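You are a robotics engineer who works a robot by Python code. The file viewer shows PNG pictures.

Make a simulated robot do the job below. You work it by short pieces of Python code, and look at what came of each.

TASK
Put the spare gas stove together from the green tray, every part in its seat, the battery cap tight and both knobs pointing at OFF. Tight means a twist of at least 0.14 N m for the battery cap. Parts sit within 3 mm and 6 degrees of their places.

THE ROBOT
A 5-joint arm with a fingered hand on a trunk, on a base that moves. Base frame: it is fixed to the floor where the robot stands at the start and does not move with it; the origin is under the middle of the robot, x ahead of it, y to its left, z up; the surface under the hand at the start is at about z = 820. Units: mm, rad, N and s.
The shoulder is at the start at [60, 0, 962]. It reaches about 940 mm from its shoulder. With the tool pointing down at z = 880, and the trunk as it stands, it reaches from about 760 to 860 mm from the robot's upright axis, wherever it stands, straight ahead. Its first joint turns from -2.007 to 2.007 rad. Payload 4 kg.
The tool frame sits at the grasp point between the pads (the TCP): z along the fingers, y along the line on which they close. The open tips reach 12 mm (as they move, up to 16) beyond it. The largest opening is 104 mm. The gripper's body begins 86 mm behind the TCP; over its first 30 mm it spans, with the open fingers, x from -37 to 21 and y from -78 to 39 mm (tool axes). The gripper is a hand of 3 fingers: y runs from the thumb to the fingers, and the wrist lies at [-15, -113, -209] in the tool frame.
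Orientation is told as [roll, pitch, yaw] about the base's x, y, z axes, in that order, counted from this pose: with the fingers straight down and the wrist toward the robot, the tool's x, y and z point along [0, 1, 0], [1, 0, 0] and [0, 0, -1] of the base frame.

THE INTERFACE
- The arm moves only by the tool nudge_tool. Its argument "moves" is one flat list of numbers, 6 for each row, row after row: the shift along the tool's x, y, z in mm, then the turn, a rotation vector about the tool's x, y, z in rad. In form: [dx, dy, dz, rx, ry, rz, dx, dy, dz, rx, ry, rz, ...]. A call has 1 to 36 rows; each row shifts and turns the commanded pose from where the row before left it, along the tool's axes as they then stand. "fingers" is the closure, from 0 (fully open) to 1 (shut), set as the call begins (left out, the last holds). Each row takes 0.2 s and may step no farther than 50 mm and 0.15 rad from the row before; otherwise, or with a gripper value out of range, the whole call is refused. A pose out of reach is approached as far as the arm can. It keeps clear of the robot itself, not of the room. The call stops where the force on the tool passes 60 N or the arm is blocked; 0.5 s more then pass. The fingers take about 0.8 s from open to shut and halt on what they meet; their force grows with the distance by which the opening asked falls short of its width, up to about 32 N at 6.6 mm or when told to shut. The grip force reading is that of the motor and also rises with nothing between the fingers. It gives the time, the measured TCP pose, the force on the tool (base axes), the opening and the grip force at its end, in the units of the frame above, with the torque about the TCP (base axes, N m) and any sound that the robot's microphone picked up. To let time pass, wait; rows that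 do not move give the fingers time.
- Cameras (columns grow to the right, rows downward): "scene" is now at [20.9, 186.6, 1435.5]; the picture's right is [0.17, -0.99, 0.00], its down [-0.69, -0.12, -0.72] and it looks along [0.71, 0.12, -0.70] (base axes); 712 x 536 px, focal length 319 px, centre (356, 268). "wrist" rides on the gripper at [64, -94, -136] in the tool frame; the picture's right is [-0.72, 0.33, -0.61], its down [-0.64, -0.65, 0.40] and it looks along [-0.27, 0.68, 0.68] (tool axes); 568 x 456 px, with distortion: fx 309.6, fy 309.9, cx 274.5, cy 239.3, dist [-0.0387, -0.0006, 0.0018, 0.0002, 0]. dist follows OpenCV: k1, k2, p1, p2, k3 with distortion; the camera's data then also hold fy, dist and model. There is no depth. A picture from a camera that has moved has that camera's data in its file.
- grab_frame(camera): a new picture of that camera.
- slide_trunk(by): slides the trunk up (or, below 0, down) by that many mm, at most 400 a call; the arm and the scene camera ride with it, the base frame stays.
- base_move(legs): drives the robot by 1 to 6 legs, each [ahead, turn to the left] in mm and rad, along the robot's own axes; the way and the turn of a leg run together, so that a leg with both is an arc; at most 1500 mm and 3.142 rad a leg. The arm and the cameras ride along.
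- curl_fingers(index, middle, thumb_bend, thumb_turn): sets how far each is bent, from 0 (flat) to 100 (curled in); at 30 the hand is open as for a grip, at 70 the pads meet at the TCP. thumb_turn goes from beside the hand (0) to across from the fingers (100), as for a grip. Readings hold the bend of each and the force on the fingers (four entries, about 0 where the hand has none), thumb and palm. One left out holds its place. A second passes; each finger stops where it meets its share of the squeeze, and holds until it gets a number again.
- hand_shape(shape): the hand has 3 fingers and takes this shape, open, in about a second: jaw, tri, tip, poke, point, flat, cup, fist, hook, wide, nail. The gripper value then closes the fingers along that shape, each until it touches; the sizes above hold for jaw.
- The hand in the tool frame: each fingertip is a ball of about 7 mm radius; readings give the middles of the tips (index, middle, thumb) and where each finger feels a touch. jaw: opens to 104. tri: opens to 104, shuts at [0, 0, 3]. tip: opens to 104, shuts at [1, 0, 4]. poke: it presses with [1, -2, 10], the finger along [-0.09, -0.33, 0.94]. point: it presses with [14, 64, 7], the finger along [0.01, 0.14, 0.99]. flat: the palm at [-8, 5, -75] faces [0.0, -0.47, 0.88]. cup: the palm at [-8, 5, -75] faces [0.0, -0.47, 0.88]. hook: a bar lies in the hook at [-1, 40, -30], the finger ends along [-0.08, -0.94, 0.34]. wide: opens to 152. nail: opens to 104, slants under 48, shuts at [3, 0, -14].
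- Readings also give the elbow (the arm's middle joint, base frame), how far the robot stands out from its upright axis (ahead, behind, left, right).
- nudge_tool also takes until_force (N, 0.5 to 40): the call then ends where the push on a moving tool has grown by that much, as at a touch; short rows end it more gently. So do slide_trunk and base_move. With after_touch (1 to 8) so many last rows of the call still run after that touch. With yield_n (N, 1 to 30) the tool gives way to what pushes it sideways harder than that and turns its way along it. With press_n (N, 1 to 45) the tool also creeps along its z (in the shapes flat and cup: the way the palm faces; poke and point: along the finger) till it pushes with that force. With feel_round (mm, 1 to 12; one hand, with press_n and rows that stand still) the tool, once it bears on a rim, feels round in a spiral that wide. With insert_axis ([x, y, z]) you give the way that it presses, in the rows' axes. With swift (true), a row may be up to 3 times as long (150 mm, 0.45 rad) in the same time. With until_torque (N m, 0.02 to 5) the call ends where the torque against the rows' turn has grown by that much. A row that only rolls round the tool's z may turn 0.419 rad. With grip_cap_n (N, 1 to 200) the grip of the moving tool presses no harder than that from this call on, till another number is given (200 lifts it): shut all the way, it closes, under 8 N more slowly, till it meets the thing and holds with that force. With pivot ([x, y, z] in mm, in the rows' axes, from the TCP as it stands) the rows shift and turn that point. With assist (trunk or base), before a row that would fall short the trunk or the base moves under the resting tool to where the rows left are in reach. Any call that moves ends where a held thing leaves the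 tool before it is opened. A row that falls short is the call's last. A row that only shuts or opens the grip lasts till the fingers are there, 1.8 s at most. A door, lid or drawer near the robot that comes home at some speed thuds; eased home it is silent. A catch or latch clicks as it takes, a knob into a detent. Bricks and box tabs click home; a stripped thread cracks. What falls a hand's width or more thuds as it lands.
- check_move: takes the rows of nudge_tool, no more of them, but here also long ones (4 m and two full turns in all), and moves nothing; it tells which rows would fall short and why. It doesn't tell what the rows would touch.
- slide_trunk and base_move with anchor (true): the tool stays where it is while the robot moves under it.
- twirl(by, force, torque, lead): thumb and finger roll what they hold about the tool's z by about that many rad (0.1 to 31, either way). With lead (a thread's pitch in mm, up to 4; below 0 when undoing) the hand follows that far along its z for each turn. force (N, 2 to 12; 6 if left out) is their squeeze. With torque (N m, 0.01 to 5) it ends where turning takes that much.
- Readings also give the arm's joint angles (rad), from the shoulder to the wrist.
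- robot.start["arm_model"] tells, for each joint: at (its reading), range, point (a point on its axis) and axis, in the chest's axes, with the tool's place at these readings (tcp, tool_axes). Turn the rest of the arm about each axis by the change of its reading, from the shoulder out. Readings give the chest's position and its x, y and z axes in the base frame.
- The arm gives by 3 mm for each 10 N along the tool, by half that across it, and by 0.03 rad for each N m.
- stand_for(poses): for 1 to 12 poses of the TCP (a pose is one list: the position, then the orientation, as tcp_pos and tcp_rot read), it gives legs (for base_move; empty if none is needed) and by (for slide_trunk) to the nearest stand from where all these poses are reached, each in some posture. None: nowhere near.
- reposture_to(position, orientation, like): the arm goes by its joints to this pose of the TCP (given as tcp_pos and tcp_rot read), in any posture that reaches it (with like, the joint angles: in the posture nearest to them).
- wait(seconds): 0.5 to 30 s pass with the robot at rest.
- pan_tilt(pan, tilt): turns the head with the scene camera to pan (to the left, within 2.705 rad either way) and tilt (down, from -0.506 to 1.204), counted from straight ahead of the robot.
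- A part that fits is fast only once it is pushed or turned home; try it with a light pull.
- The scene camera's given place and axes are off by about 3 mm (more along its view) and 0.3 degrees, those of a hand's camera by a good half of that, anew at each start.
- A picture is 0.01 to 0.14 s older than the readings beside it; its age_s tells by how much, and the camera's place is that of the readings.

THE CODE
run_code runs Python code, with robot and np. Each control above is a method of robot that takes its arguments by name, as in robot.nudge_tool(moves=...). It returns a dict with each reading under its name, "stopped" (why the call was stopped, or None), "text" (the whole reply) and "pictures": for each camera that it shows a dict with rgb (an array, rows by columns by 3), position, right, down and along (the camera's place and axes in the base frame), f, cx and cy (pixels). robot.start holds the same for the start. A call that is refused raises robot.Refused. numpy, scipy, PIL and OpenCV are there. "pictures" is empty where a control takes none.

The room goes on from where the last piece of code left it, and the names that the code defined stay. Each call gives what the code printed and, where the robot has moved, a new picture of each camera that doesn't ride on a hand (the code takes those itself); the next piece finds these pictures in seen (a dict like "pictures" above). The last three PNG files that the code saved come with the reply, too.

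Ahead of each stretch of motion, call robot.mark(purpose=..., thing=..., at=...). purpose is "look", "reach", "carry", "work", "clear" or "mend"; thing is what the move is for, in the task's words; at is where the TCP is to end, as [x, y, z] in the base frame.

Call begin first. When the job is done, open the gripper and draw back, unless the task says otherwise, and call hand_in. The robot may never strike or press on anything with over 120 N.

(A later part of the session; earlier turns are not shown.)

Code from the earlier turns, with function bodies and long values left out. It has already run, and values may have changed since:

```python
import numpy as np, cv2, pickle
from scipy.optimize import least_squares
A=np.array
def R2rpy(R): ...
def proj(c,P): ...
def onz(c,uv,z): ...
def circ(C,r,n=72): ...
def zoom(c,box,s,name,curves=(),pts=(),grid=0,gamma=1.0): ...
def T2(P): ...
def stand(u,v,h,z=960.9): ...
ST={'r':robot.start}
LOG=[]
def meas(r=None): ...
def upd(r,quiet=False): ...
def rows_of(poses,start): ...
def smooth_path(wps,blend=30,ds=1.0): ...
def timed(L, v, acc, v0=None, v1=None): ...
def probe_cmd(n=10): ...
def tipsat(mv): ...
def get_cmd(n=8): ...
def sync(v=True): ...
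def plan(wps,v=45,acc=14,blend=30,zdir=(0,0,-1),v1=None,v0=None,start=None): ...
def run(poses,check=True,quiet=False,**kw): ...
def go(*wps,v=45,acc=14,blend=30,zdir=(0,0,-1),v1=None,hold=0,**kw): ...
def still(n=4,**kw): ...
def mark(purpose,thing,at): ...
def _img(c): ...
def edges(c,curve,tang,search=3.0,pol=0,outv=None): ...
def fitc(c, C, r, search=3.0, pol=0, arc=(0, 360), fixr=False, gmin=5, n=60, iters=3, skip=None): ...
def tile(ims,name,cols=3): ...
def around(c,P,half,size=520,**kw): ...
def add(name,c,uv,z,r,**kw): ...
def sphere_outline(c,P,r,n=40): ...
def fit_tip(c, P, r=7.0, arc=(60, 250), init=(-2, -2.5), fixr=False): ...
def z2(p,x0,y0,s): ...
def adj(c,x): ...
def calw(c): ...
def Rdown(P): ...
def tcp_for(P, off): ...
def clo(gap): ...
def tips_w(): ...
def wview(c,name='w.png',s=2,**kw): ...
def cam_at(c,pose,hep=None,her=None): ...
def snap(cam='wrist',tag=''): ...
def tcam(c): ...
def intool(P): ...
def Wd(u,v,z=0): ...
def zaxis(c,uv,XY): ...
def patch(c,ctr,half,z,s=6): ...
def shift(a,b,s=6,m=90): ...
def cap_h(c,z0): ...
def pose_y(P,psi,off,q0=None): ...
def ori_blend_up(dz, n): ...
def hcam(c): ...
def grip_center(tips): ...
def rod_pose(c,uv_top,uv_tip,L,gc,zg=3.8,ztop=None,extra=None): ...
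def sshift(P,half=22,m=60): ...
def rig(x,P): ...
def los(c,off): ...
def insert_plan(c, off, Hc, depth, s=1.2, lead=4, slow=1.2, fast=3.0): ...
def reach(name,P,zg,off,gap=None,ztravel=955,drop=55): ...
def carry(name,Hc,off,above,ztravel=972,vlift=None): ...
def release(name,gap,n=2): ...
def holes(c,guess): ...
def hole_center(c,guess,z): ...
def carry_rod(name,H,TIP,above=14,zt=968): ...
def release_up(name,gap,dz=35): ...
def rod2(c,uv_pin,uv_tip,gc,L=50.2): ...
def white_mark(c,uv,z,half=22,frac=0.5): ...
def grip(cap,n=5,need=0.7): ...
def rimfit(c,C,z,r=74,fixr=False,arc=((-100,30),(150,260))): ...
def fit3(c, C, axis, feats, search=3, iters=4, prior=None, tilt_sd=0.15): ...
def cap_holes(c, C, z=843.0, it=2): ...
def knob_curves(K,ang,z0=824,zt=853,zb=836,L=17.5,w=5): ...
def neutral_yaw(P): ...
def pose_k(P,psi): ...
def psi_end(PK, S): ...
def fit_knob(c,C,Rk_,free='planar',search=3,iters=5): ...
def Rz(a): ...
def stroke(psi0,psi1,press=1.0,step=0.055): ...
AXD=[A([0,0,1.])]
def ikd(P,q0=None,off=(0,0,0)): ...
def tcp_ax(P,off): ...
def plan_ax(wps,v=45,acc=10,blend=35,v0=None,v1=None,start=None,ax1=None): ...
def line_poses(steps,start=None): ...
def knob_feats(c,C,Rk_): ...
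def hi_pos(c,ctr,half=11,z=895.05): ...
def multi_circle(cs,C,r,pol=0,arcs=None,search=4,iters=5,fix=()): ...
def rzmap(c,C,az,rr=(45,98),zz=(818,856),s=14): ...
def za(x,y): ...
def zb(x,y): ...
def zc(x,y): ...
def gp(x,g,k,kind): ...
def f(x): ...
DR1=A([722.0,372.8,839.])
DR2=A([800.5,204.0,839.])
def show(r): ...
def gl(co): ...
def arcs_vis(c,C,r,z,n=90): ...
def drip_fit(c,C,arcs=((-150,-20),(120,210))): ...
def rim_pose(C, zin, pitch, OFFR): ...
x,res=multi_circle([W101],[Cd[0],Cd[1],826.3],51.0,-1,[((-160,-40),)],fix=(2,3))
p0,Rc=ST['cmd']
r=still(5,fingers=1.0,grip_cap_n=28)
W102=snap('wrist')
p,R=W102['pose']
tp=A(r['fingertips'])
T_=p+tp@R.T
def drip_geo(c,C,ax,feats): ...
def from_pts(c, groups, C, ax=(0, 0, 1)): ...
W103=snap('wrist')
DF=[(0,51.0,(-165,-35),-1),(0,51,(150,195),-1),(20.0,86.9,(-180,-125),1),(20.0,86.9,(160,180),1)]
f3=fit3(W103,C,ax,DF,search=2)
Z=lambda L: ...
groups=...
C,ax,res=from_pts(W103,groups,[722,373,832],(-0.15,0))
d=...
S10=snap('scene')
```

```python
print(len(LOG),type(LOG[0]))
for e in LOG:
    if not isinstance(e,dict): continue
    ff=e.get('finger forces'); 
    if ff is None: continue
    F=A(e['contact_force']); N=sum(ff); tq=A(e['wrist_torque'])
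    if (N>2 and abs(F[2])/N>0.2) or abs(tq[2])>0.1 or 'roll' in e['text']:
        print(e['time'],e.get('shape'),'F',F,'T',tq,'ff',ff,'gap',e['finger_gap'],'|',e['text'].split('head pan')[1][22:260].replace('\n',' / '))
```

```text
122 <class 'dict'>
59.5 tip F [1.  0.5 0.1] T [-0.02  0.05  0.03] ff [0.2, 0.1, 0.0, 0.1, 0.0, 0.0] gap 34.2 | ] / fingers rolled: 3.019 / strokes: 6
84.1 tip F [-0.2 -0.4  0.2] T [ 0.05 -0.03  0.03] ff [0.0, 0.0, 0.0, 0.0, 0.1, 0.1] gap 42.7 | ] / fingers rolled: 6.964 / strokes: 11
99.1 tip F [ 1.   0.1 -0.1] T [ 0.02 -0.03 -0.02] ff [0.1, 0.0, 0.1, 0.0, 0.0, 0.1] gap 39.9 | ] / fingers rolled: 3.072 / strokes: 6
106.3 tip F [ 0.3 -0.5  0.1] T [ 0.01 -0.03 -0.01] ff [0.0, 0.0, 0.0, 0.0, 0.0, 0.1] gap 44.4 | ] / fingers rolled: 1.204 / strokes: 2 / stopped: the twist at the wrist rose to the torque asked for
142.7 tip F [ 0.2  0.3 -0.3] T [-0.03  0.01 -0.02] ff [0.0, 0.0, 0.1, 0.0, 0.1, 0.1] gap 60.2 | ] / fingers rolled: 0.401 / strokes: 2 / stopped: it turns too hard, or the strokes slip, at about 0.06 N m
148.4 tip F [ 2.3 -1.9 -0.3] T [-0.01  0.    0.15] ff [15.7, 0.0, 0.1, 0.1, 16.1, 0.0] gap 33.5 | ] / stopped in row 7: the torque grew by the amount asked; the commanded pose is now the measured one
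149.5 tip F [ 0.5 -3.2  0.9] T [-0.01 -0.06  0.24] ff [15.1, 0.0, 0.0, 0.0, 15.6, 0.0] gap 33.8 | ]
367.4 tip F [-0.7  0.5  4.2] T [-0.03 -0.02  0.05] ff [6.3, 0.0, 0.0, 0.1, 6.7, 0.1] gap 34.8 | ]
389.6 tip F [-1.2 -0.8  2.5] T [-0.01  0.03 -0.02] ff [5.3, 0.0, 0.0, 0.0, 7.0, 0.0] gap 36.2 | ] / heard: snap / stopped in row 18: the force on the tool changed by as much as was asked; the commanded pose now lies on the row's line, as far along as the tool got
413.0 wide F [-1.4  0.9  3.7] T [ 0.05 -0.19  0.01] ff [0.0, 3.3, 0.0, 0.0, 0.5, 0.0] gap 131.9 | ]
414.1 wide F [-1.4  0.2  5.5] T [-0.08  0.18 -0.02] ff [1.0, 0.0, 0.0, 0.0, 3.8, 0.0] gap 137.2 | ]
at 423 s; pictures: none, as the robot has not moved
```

```python
p0=ST['cmd'][0]
mark('mend','drip tray',p0+[0,0,45])
r=run(line_poses([(p0+[0,0,9],2.3),(p0+[0,0,20],6),(p0+[0,0,45],13)]))
W104=snap('wrist')
x,res=multi_circle([W104],[722,378,826.3],51.0,-1,[((-160,-40),)],fix=(2,3),search=9,iters=7); print(x,res); DR1n=x[:3].copy()
wview(W104,'w.png',2,gamma=0.6,curves=[circ([x[0],x[1],846.3],87),circ([x[0],x[1],826.3],51)])
PITCH=np.radians(33); OFFR=A([-2.0,10.0,3.8]); a_old=AXD[0].copy()
for nm,C_,z_ in (('d2',DR2,846.3),('L',A([437.7,852.8,0]),914),('R',A([571.8,562,0]),914)):
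    G,Rg=rim_pose(C_,z_,PITCH,OFFR); q,_,e=ikd(G); print(nm,G,R2rpy(Rg),q,e,'cam',T2(G+Rg@A([64,-94,-136])),(G+Rg@A([64,-94,-136]))[2])
AXD[0]=a_old
```

```text
time=424.7 | tcp_pos=[640.7, 362.4, 895.3] | tcp_rot=[0.001, -0.208, 0.168] | contact_force=[0.2, 0.0, 0.1] | wrist_torque=[0.02, 0.0, -0.03] | finger_gap=0.0 | grasp_force=19.4 | finger forces=[0.0, 0.0, 0.1, 0.0, 0.1, 0.1] | stopped: None
    {'fingertips': [[5.9, -1.5, 1.6], [-12.4, 4.1, 4.0], [-1.6, 2.2, -1.4]], 'bend': [72.0, 71.0, 74.0, 100.0]}
[726.456 377.032 826.3    51.   ] 0.3938501316843389
d2 [714.849 212.582 844.041] [ 0.    -0.576 -0.077] [ 0.727  0.562  1.98  -0.622  0.   ] 1.3660659288847124e-13 cam [636.  17.] 906.9036857572075
L [389.397 781.55  911.741] [ 0.    -0.576  0.998] [-0.348  0.359  2.061 -0.499 -0.   ] 1.38252942499134e-11 cam [523. 513.] 974.6036857572076
R [496.617 520.08  911.741] [ 0.    -0.576  0.532] [ 0.118  0.099  2.439 -0.618 -0.   ] 4.5852458735476156e-12 cam [514. 307.] 974.6036857572075
at 425 s; pictures: scene, w.png
```

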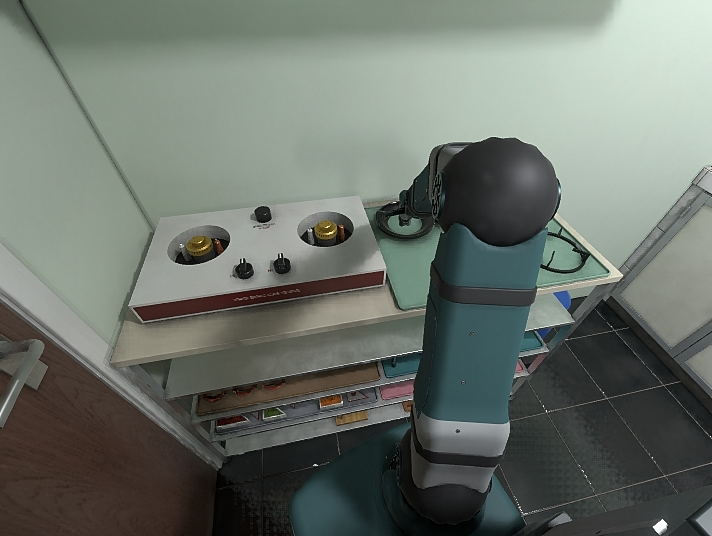

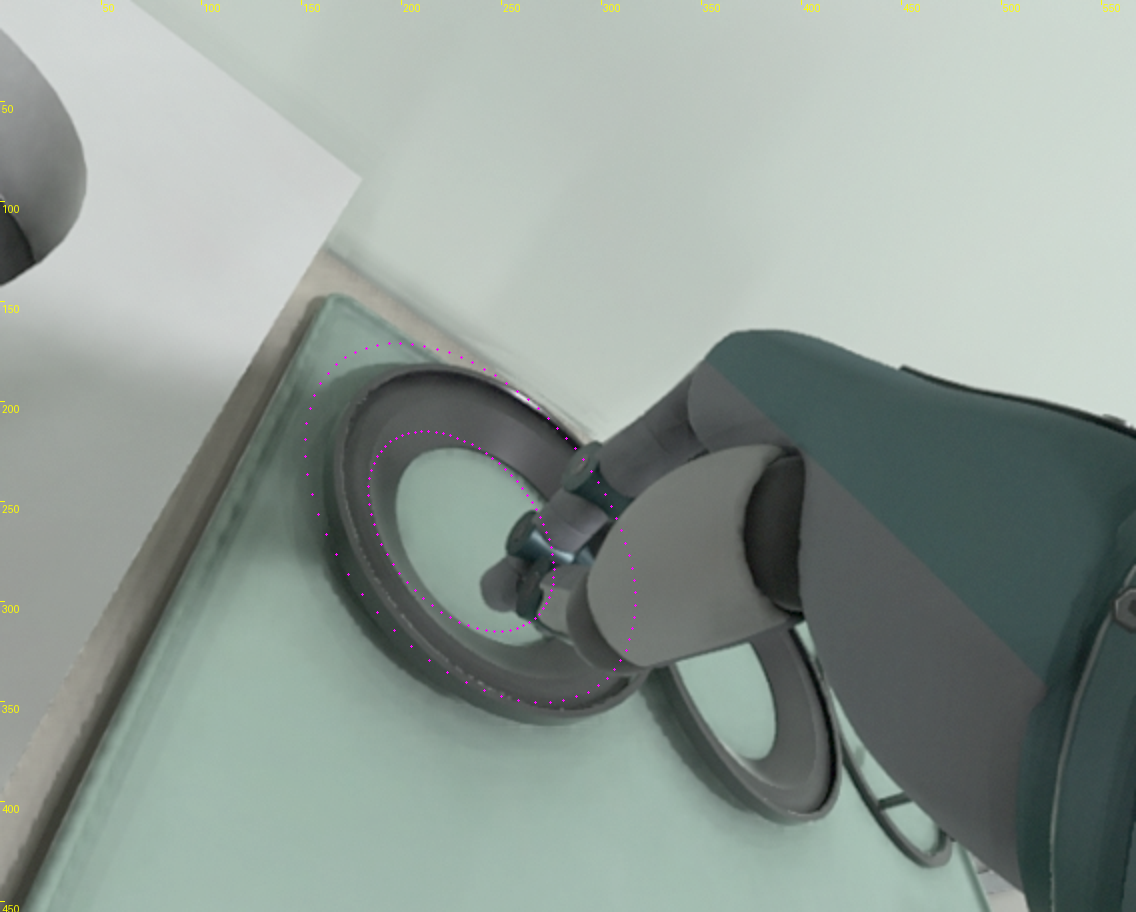

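```python
c0=onz(W104,[244,273],826.3); print(c0)
x,res=multi_circle([W104],c0,51.0,-1,[((-170,-20),)],fix=(2,3),search=6,iters=7); print(x,res,T2(x[:3])); DR1n=x[:3].copy()
y,res=multi_circle([W104],[DR2[0],DR2[1],826.3],51.0,-1,[((60,150),)],fix=(2,3),search=5,iters=7); print(y,res,np.linalg.norm(y[:2]-x[:2]))
S10=snap('scene')
zoom(W104,(150,160,450,430),4,'a.png',gamma=0.55,curves=[circ([x[0],x[1],846.3],87),circ([x[0],x[1],826.3],51),circ([DR2[0],DR2[1],846.3],87),circ([DR2[0],DR2[1],826.3],51)])
```

```text
[724.762 363.965 826.3  ]
[730.436 364.214 826.3    51.   ] 0.14466895758554324 [816.  16.]
[799.041 207.725 826.3    51.   ] 0.10444459087452909 170.86748346573975
at 425 s; pictures: a.png
```

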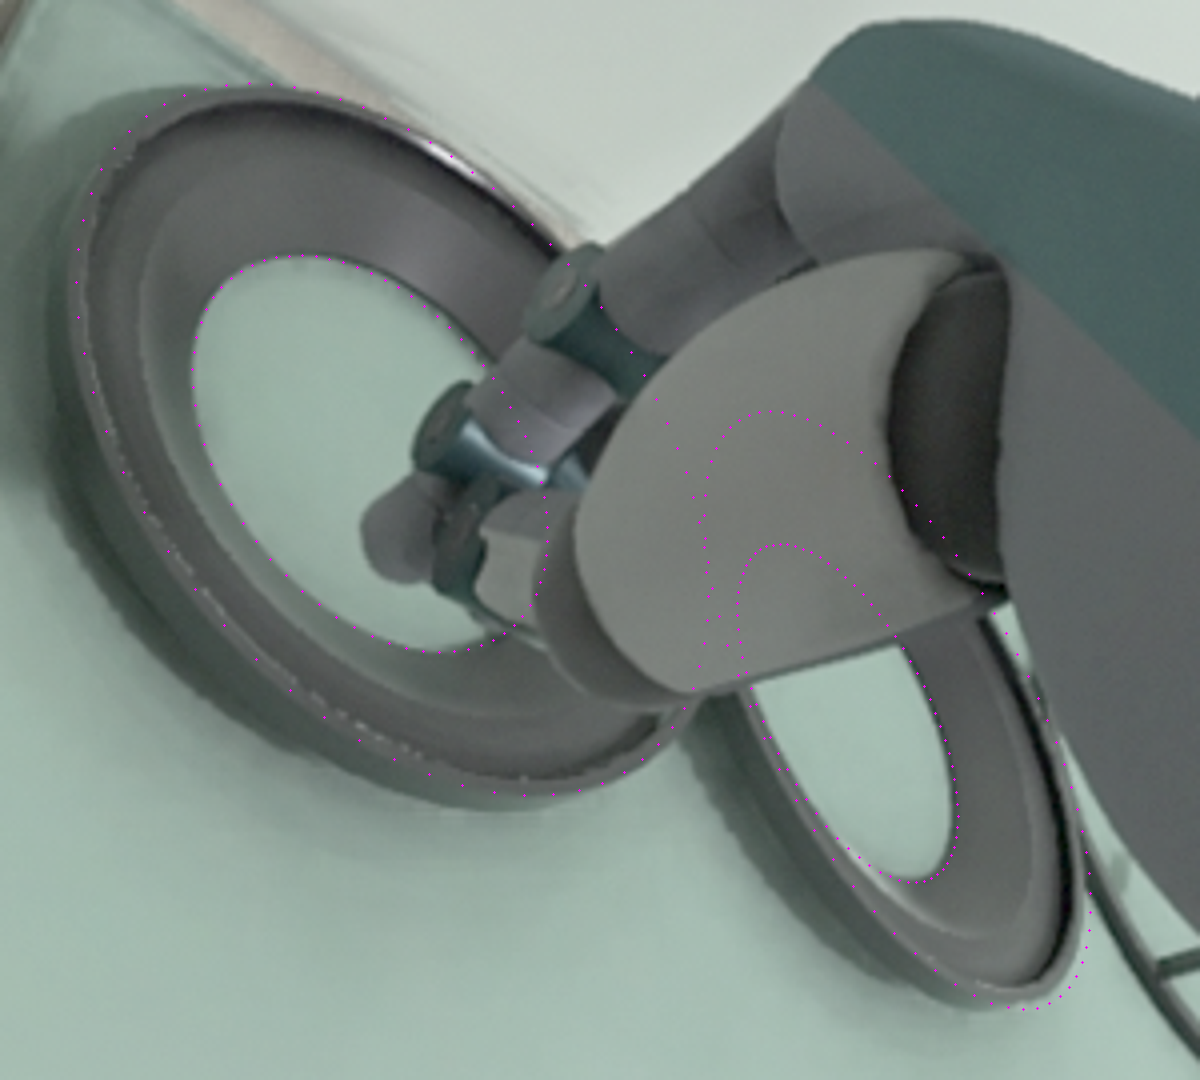

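```python
a_old=AXD[0].copy(); G,Rg=rim_pose(DR2,846.3,PITCH,OFFR); AXR=AXD[0].copy()
mark('reach','drip tray',G)
r=robot.hand_shape(shape='jaw'); upd(r)
p0=ST['cmd'][0]
r=run(plan_ax([[G[0],G[1],897],G+[0,0,22]],v=30,acc=9,blend=25,v1=3),fingers=clo(11))
W105=snap('wrist'); p,R=W105['pose']; tp=A(r['fingertips']); T_=p+tp@R.T; print(T_)
x,res=multi_circle([W105],[DR2[0],DR2[1],826.3],51.0,-1,[((-170,-60),)],fix=(2,3),search=5,iters=7); print(x,res)
wview(W105,'w.png',2,gamma=0.6,curves=[circ([x[0],x[1],846.3],87),circ([x[0],x[1],826.3],51)])
```

```text
time=425.6 | tcp_pos=[640.5, 362.4, 895.1] | tcp_rot=[0.001, -0.208, 0.168] | contact_force=[-1.1, 0.3, 0.1] | wrist_torque=[0.01, -0.02, -0.01] | finger_gap=98.4 | grasp_force=0.1 | finger forces=[0.0, 0.0, 0.0, 0.0, 0.1, 0.0] | stopped: None
    {'fingertips': [[7.1, 56.6, 3.5], [-11.2, 57.6, 4.6], [-0.2, -51.3, 3.7]], 'bend': [32.0, 32.0, 33.0, 98.0]}
time=427.8 | tcp_pos=[716.3, 211.6, 867.0] | tcp_rot=[-0.004, -0.575, -0.073] | contact_force=[-0.2, -0.8, -0.5] | wrist_torque=[0.02, -0.01, -0.01] | finger_gap=9.8 | grasp_force=0.1 | finger forces=[0.0, 0.0, 0.1, 0.0, 0.1, 0.0] | stopped: None
    {'fingertips': [[5.8, 11.5, 3.7], [-10.8, 11.6, 4.4], [0.1, -13.1, 2.8]], 'bend': [66.0, 66.0, 66.0, 100.0]}
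[[727.36  217.342 869.686]
 [726.562 200.754 869.174]
 [705.862 213.248 857.055]]
[800.7   204.779 826.3    51.   ] 0.05438264962410656
at 428 s; pictures: scene, w.png
```

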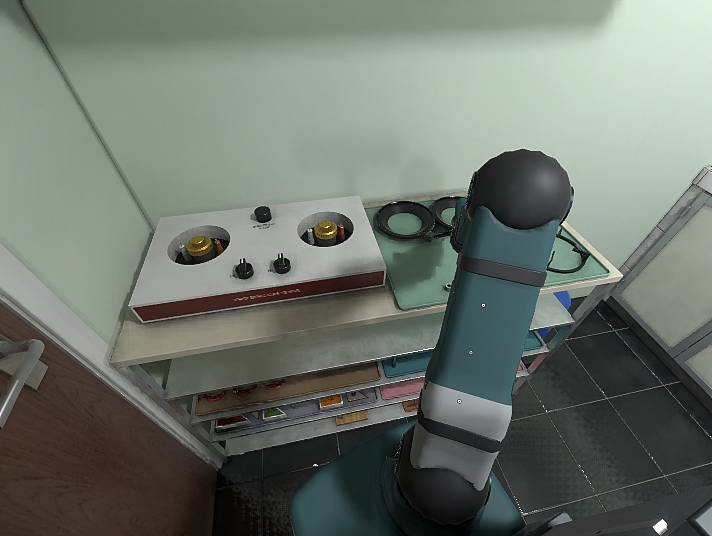

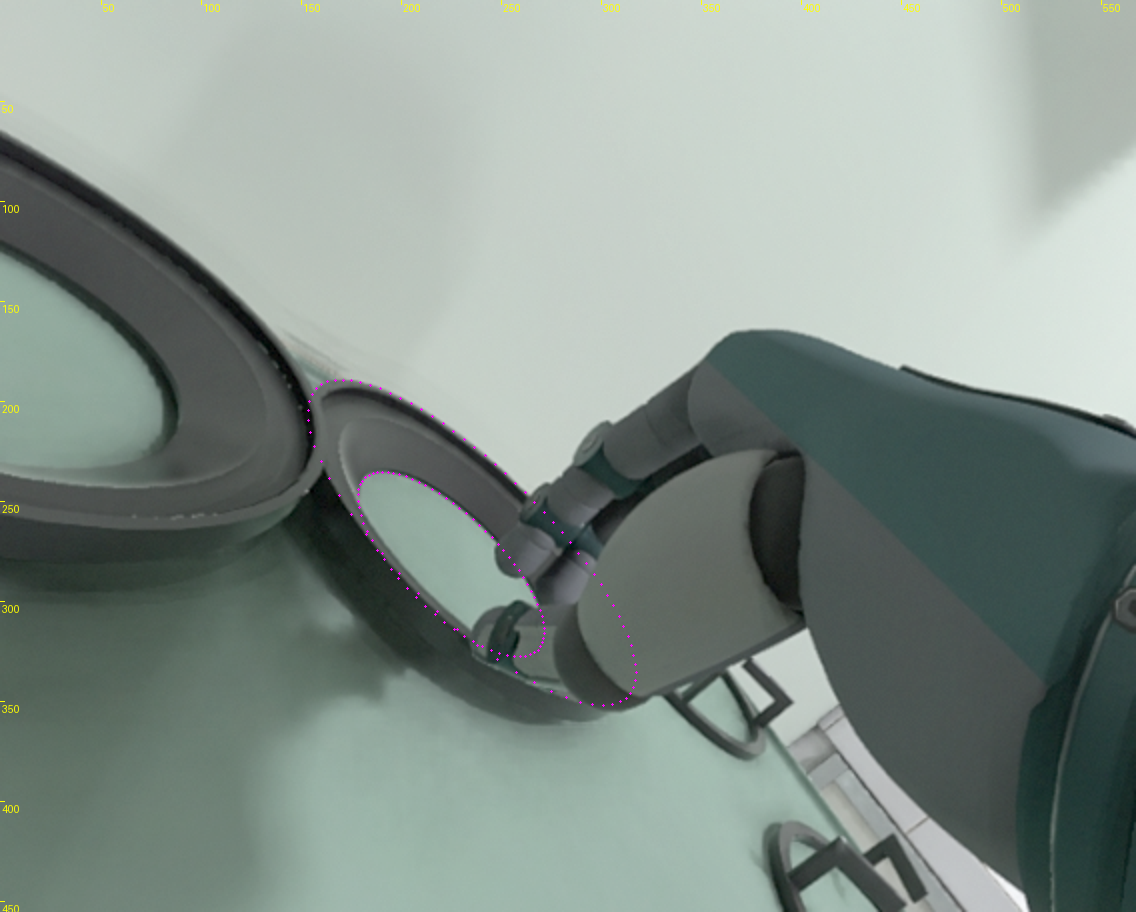

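```python
y,res=multi_circle([W105],DR1n,51.0,-1,[((-180,-170),(100,180))],fix=(3,),search=8,iters=7); print(y,res)
cur=[circ([x[0],x[1],z_],r_) for z_,r_ in ((846.3,87),(846.3,83.3),(837,87),(826.3,51))]+[circ([DR1n[0],DR1n[1],z_],r_) for z_,r_ in ((846.3,87),(846.3,83.3),(837,87),(826.3,51))]
a_=zoom(W105,(0,100,330,380),4,'a.png',gamma=0.45,curves=cur)
a_=zoom(W105,(90,170,290,370),6,'b.png',gamma=0.4)
print(np.linalg.norm(T_[:,:2]-x[:2],axis=1))
```

```text
[748.193 368.388 818.083  51.   ] 0.1842255350070276
[74.409 74.247 95.216]
at 428 s; pictures: a.png, b.png
```

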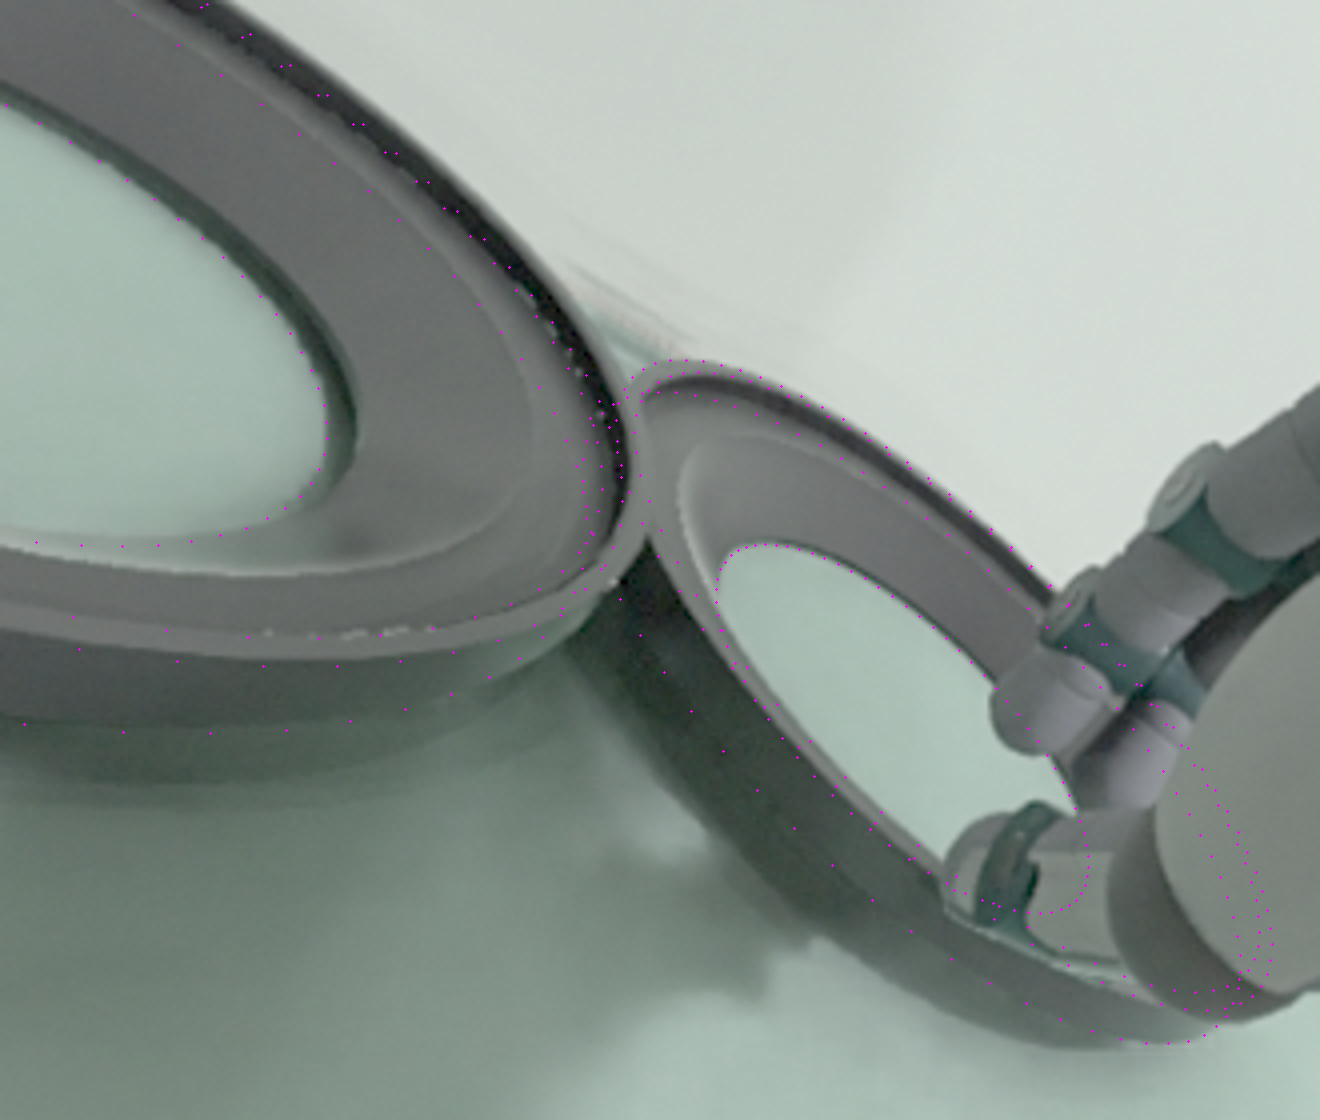

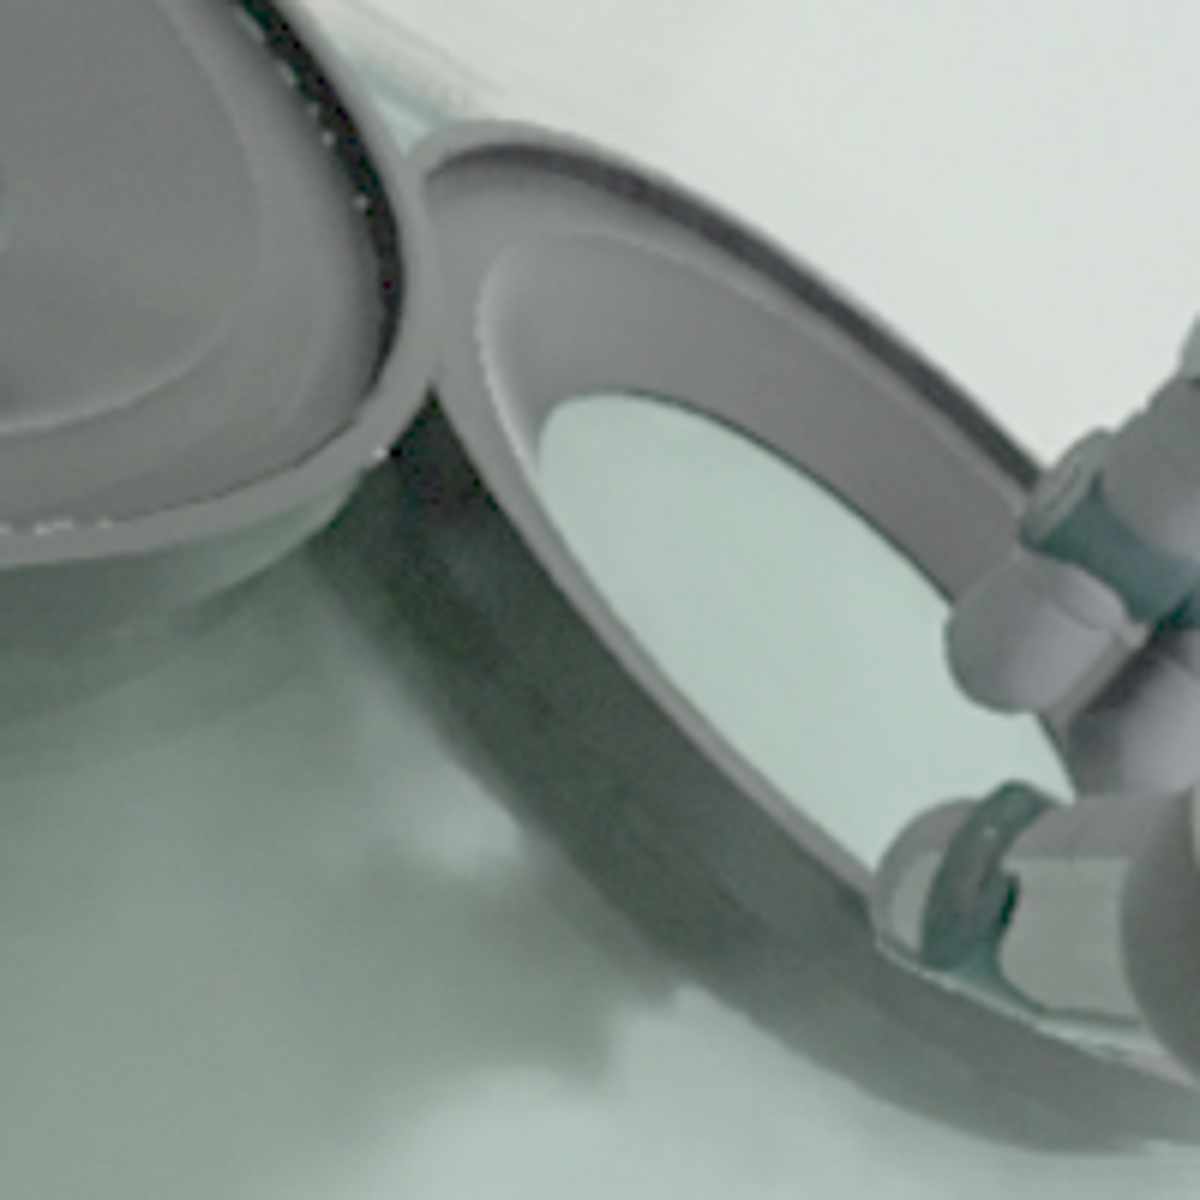

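```python
p0,Rc=ST['cmd']; d=Rc[:,1]*[1,1,0]; d/=np.linalg.norm(d)
dz=T_[:2,2].mean()-847.6; print(dz)
G=p0-0.5*d-[0,0,dz]
r=run(line_poses([(G+[0,0,12],4),(G+[0,0,4],2.7),(G,1.4)]),until_force=1.5)
W106=snap('wrist'); p,R=W106['pose']; tp=A(r['fingertips']); T_=p+tp@R.T; print(T_)
x,res=multi_circle([W106],[DR2[0],DR2[1],826.3],51.0,-1,[((-170,-80),)],fix=(2,3),search=5,iters=7); print(x,res,np.linalg.norm(T_[:,:2]-x[:2],axis=1))
cur=[circ([x[0],x[1],z_],r_) for z_,r_ in ((846.3,87),(837,87),(826.3,51))]
zoom(W106,(130,150,350,370),5,'a.png',gamma=0.45,curves=cur,pts=list(T_))
```

```text
21.83016251902461
time=430.5 | tcp_pos=[714.1, 212.4, 845.1] | tcp_rot=[-0.005, -0.572, -0.075] | contact_force=[0.5, 0.5, -0.4] | wrist_torque=[0.0, 0.0, -0.01] | finger_gap=10.5 | grasp_force=0.0 | finger forces=[0.0, 0.1, 0.1, 0.0, 0.3, 0.1] | stopped: stopped in row 9: the force on the tool changed by as much as was asked; the commanded pose now lies on the row's line, as far along as the tool got
    {'fingertips': [[5.8, 11.5, 3.7], [-10.7, 12.4, 4.6], [0.1, -13.1, 2.8]], 'bend': [66.0, 66.0, 66.0, 100.0]}
   aim [714.53 212.78 844.19] [-0.    -0.576 -0.076]  meas-aim [-0.43 -0.38  0.91]  aim-tracked [ 0.18  0.16 -0.02]
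[[726.923 217.609 847.428]
 [726.91  201.061 847.187]
 [705.405 213.513 834.831]]
[800.151 205.693 826.3    51.   ] 0.04449034291145384 [74.191 73.388 95.068]
at 431 s; pictures: scene, a.png
```

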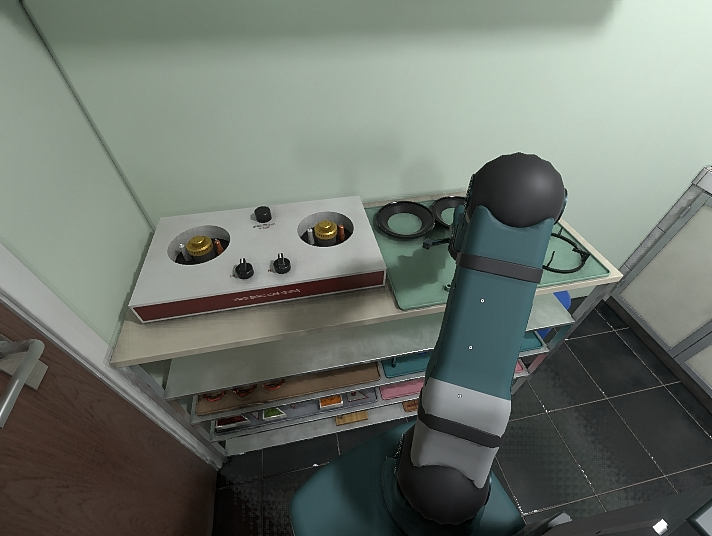

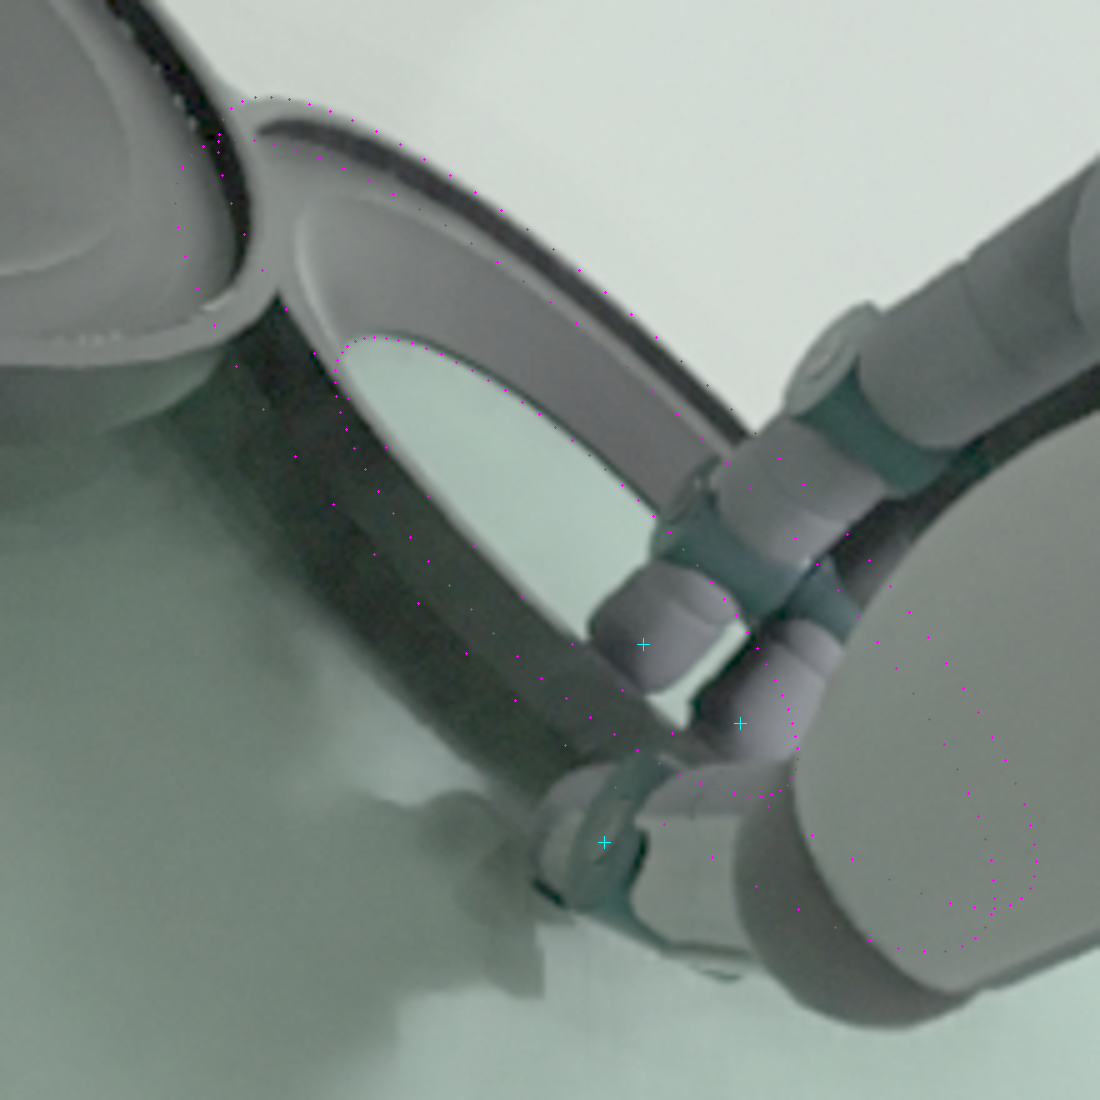

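```python
r=still(5,fingers=1.0,grip_cap_n=7)
W107=snap('wrist'); p,R=W107['pose']; tp=A(r['fingertips']); T_=p+tp@R.T; print(T_)
cur=[circ([x[0],x[1],z_],r_) for z_,r_ in ((846.3,87),(837,87),(826.3,51))]
zoom(W107,(130,150,350,370),5,'a.png',gamma=0.45,curves=cur,pts=list(T_))
```

```text
time=432.1 | tcp_pos=[714.2, 212.2, 846.1] | tcp_rot=[-0.001, -0.575, -0.076] | contact_force=[-0.7, -0.4, 3.0] | wrist_torque=[0.03, -0.06, -0.03] | finger_gap=2.9 | grasp_force=4.6 | finger forces=[4.7, 1.3, 0.1, 0.0, 3.1, 0.0] | stopped: None
    {'mean force': [-0.37, 0.27, 2.21], 'touch': [[9.1, 5.7, 8.8], [-11.0, 6.9, 10.9], [0.0, -2.8, 5.4]], 'fingertips': [[7.1, 6.2, 4.1], [-11.0, 9.0, 3.0], [-0.3, -9.4, 2.7]], 'bend': [69.0, 69.0, 69.0, 100.0]}
[[722.786 219.021 844.269]
 [723.153 200.842 846.727]
 [708.416 212.692 836.952]]
at 432 s; pictures: scene, a.png
```

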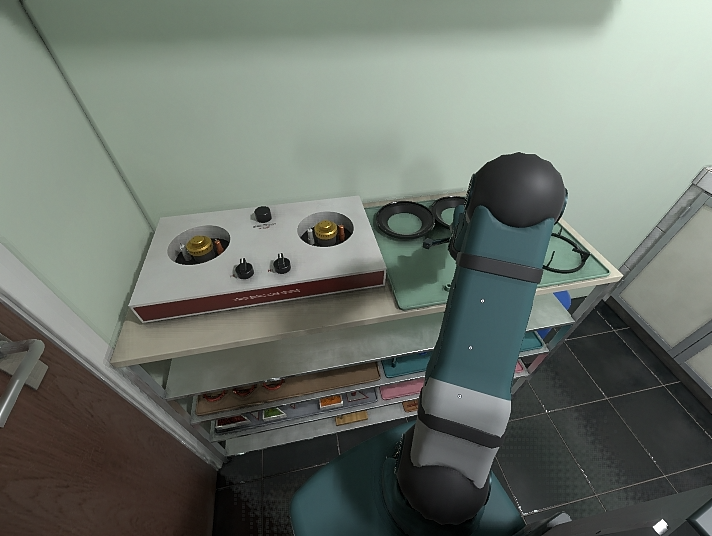

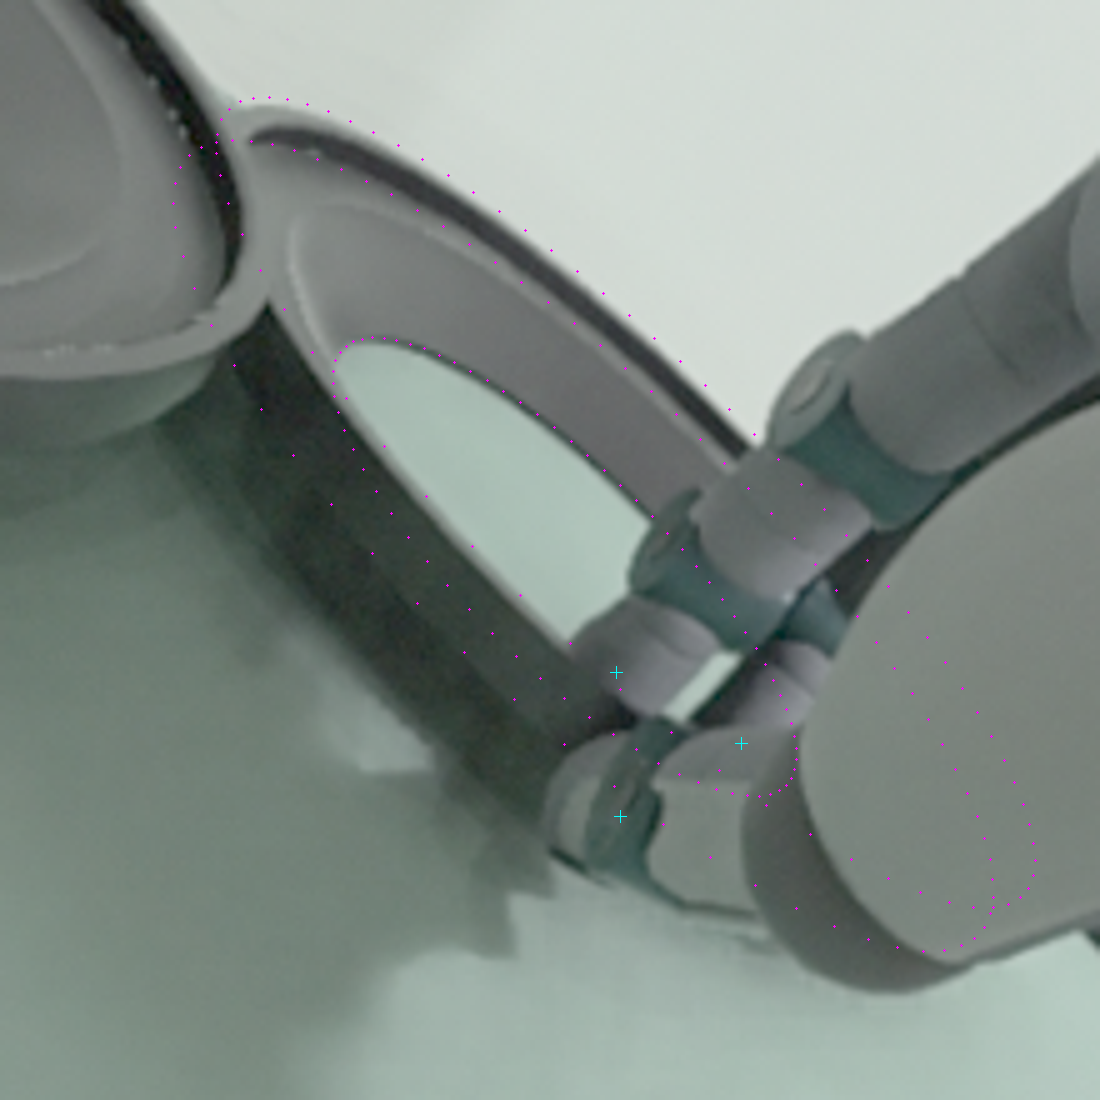

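```python
p0=ST['cmd'][0]
r=run(line_poses([(p0+[0,0,0.8],1)])*4,grip_cap_n=15,fingers=1.0)
W108=snap('wrist'); p,R=W108['pose']; tp=A(r['fingertips']); T_=p+tp@R.T; print(T_)
zoom(W108,(130,150,350,370),5,'a.png',gamma=0.45,curves=cur,pts=list(T_))
```

```text
time=433.0 | tcp_pos=[714.1, 212.3, 846.0] | tcp_rot=[-0.004, -0.576, -0.075] | contact_force=[0.5, 0.1, 3.5] | wrist_torque=[0.05, -0.04, 0.02] | finger_gap=4.1 | grasp_force=5.0 | finger forces=[4.8, 1.6, 0.0, 0.0, 3.0, 0.0] | stopped: None
    {'mean force': [-0.04, 0.35, 2.28], 'touch': [[8.3, 4.8, 7.1], [-10.2, 6.3, 10.8], [0.5, -2.9, 5.1]], 'fingertips': [[5.8, 6.9, 3.7], [-11.0, 9.0, 3.0], [0.1, -8.1, 2.8]], 'bend': [70.0, 69.0, 68.0, 100.0]}
[[723.006 217.746 845.479]
 [723.109 200.89  847.221]
 [709.539 213.047 838.071]]
at 433 s; pictures: scene, a.png
```

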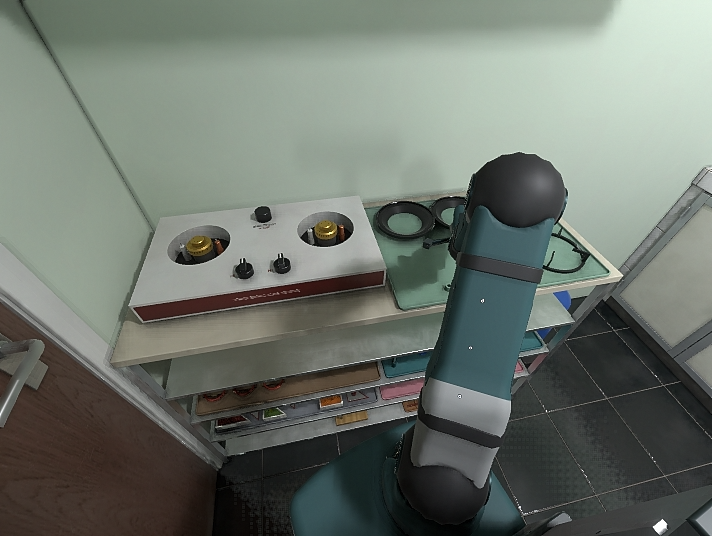

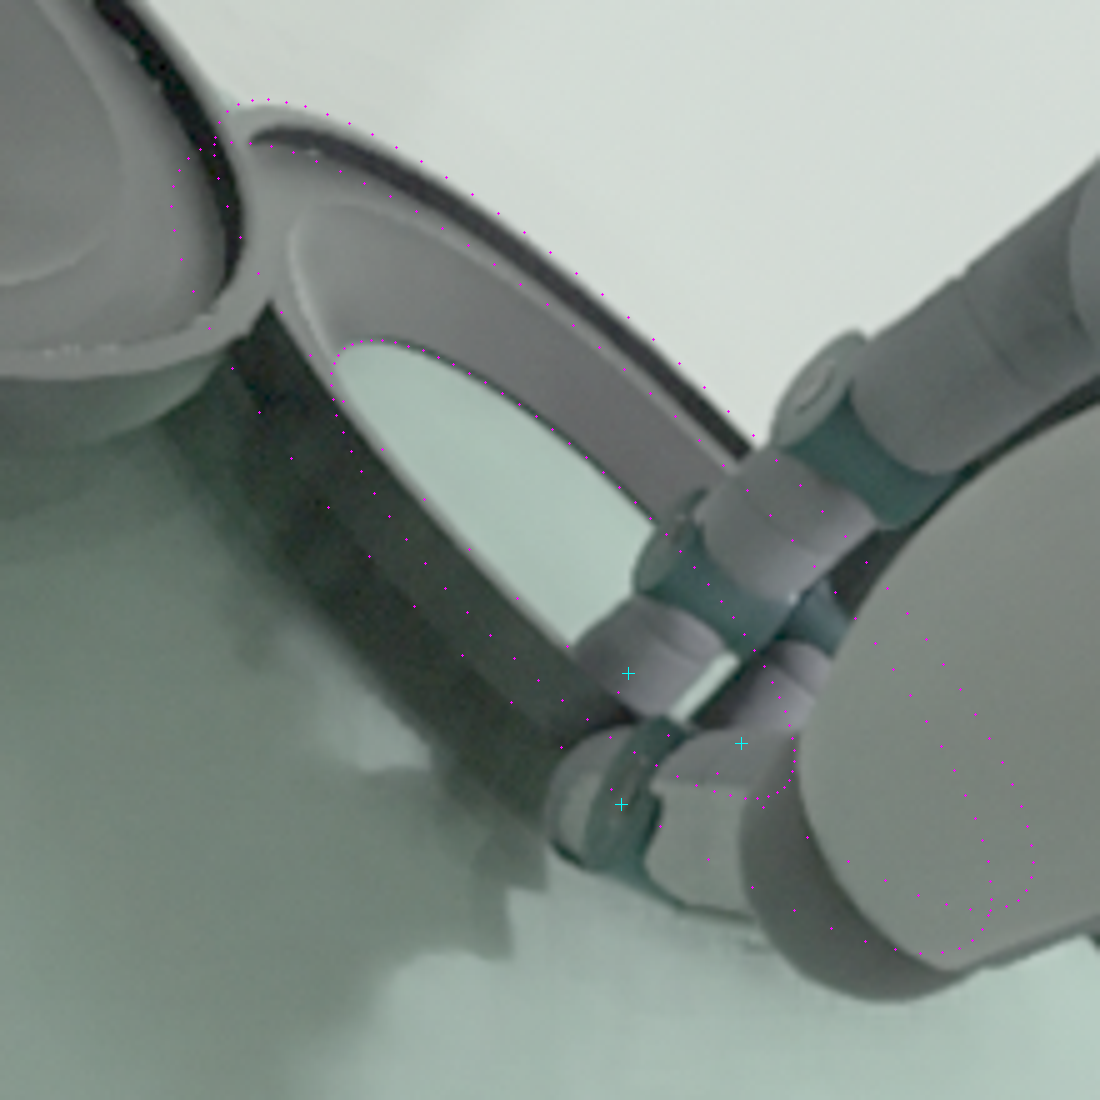

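```python
p0=ST['cmd'][0]
r=run(line_poses([(p0+[0,0,2.0],1)])+line_poses([(p0+[0,0,2.0],3)])*4)
print(r['text'][-420:])
W109=snap('wrist'); p,R=W109['pose']; tp=A(r['fingertips']); T_=p+tp@R.T; print(T_)
zoom(W109,(130,150,350,370),5,'a.png',gamma=0.45,curves=cur,pts=list(T_))
```

```text
time=434.7 | tcp_pos=[713.8, 212.3, 847.0] | tcp_rot=[-0.003, -0.571, -0.075] | contact_force=[0.5, 0.2, -0.1] | wrist_torque=[-0.02, 0.04, 0.0] | finger_gap=2.4 | grasp_force=15.0 | finger forces=[7.9, 2.6, 0.2, 0.0, 9.2, 0.0] | stopped: None
    {'mean force': [0.05, -0.1, -0.78], 'touch': [[6.0, 2.3, 2.4], [-11.6, 3.7, 6.9], [-0.3, -1.9, 4.8]], 'fingertips': [[6.0, 5.6, 3.8], [-10.8, 8.7, 2.6], [-0.1, -7.1, 2.2]], 'bend': [70.0, 69.0, 69.0, 100.0]}
es: [0.728, 0.553, 0.0, 1.981, 0.0, -0.611, -0.003]
elbow: [271.2, 232.9, 1231.1]
joints allow a turn about the tool's z of: [0.0, 0.0]
trunk travel left (down, up): [-475.0, 515.0]
robot x, y, heading: [15.3, 212.2, 0.648]
stands out: [578.0, 286.0, 326.0, 457.0]
chest position: [15.3, 211.1, 962.1]
chest axes: [[0.7961, 0.6052, -0.0001], [-0.6052, 0.7961, 0.0001], [0.0001, 0.0, 1.0]]
head pan, tilt: [-0.419, 0.799]
[[721.423 217.981 846.614]
 [722.093 201.085 849.329]
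 [709.456 212.768 841.077]]
at 435 s; pictures: scene, a.png
```

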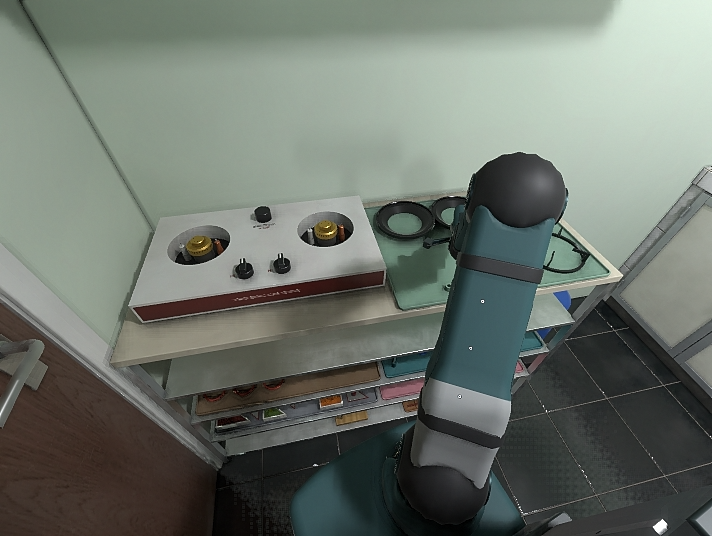

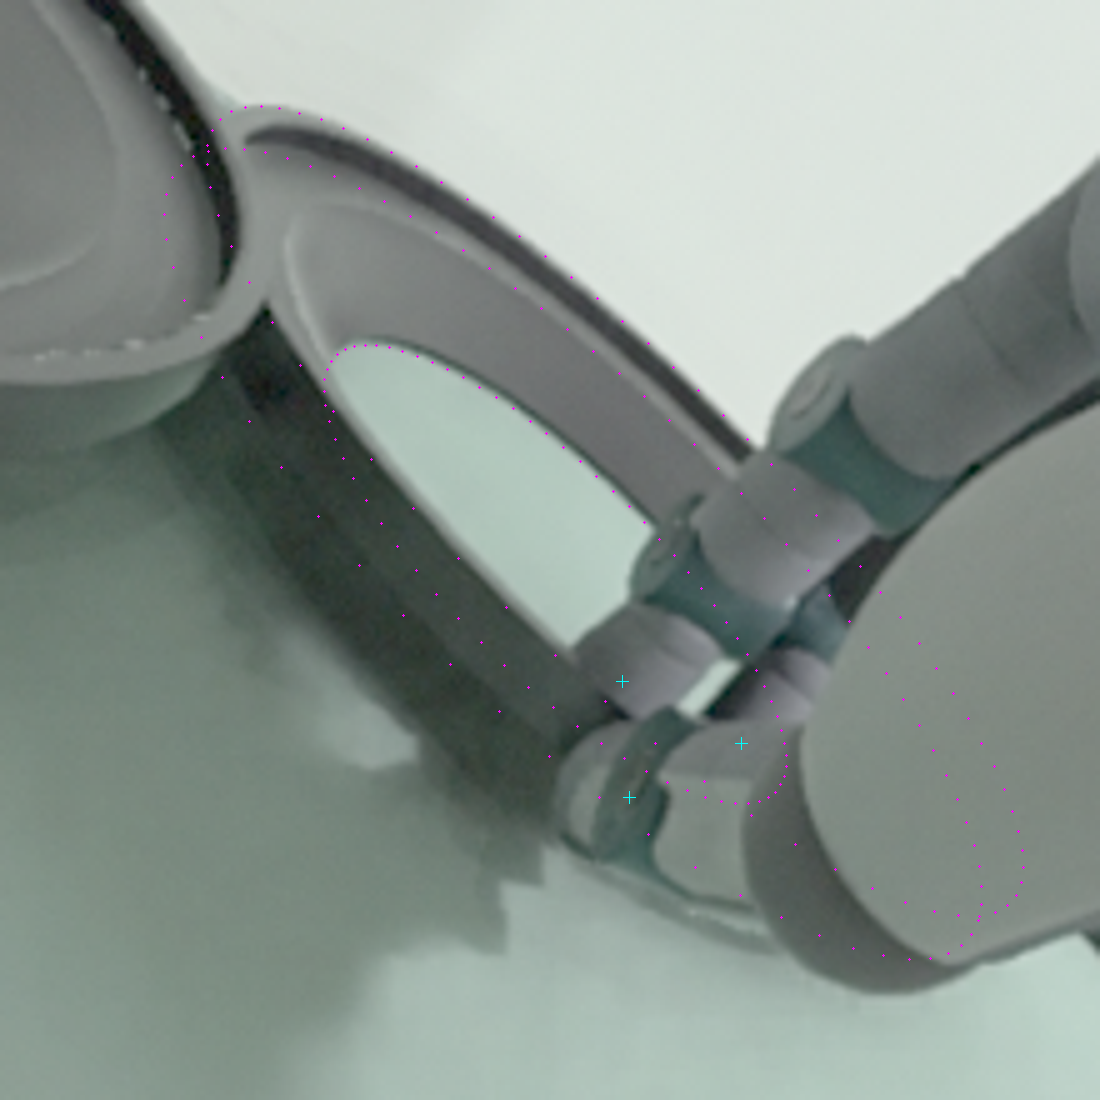

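```python
p0=ST['cmd'][0]
mark('carry','drip tray',[389,781,903])
r=run(line_poses([(p0+[0,0,3],1.5),(p0+[0,0,11],2.7)])+line_poses([(p0+[0,0,11],20)])*2)
W110=snap('wrist'); p,R=W110['pose']; tp=A(r['fingertips']); T_=p+tp@R.T; print(T_)
cur=[circ([x[0],x[1],z_+12],r_) for z_,r_ in ((846.3,87),(837,87),(826.3,51))]
zoom(W110,(130,150,350,370),5,'a.png',gamma=0.45,curves=cur,pts=list(T_))
```

```text
time=436.8 | tcp_pos=[714.1, 213.5, 858.7] | tcp_rot=[-0.001, -0.579, -0.075] | contact_force=[-0.5, -0.3, 0.4] | wrist_torque=[-0.01, -0.03, -0.01] | finger_gap=0.0 | grasp_force=14.4 | finger forces=[0.0, 0.1, 0.0, 0.1, 0.0, 0.0] | stopped: stopped in row 7: the held thing left the tool; the commanded pose is now the measured one
    {'mean force': [-0.46, -0.33, -0.59], 'fingertips': [[6.1, 2.4, 3.7], [-10.0, 6.3, 2.3], [-1.5, -0.6, 0.5]], 'bend': [71.0, 71.0, 73.0, 100.0]}
   aim [714.92 212.77 858.5 ] [-0.001 -0.579 -0.076]  meas-aim [-0.82  0.73  0.2 ]  aim-tracked [ 0.39 -0.01  0.51]
[[719.478 218.57  856.024]
 [720.727 202.327 859.338]
 [714.642 211.322 857.064]]
at 437 s; pictures: scene, a.png
```

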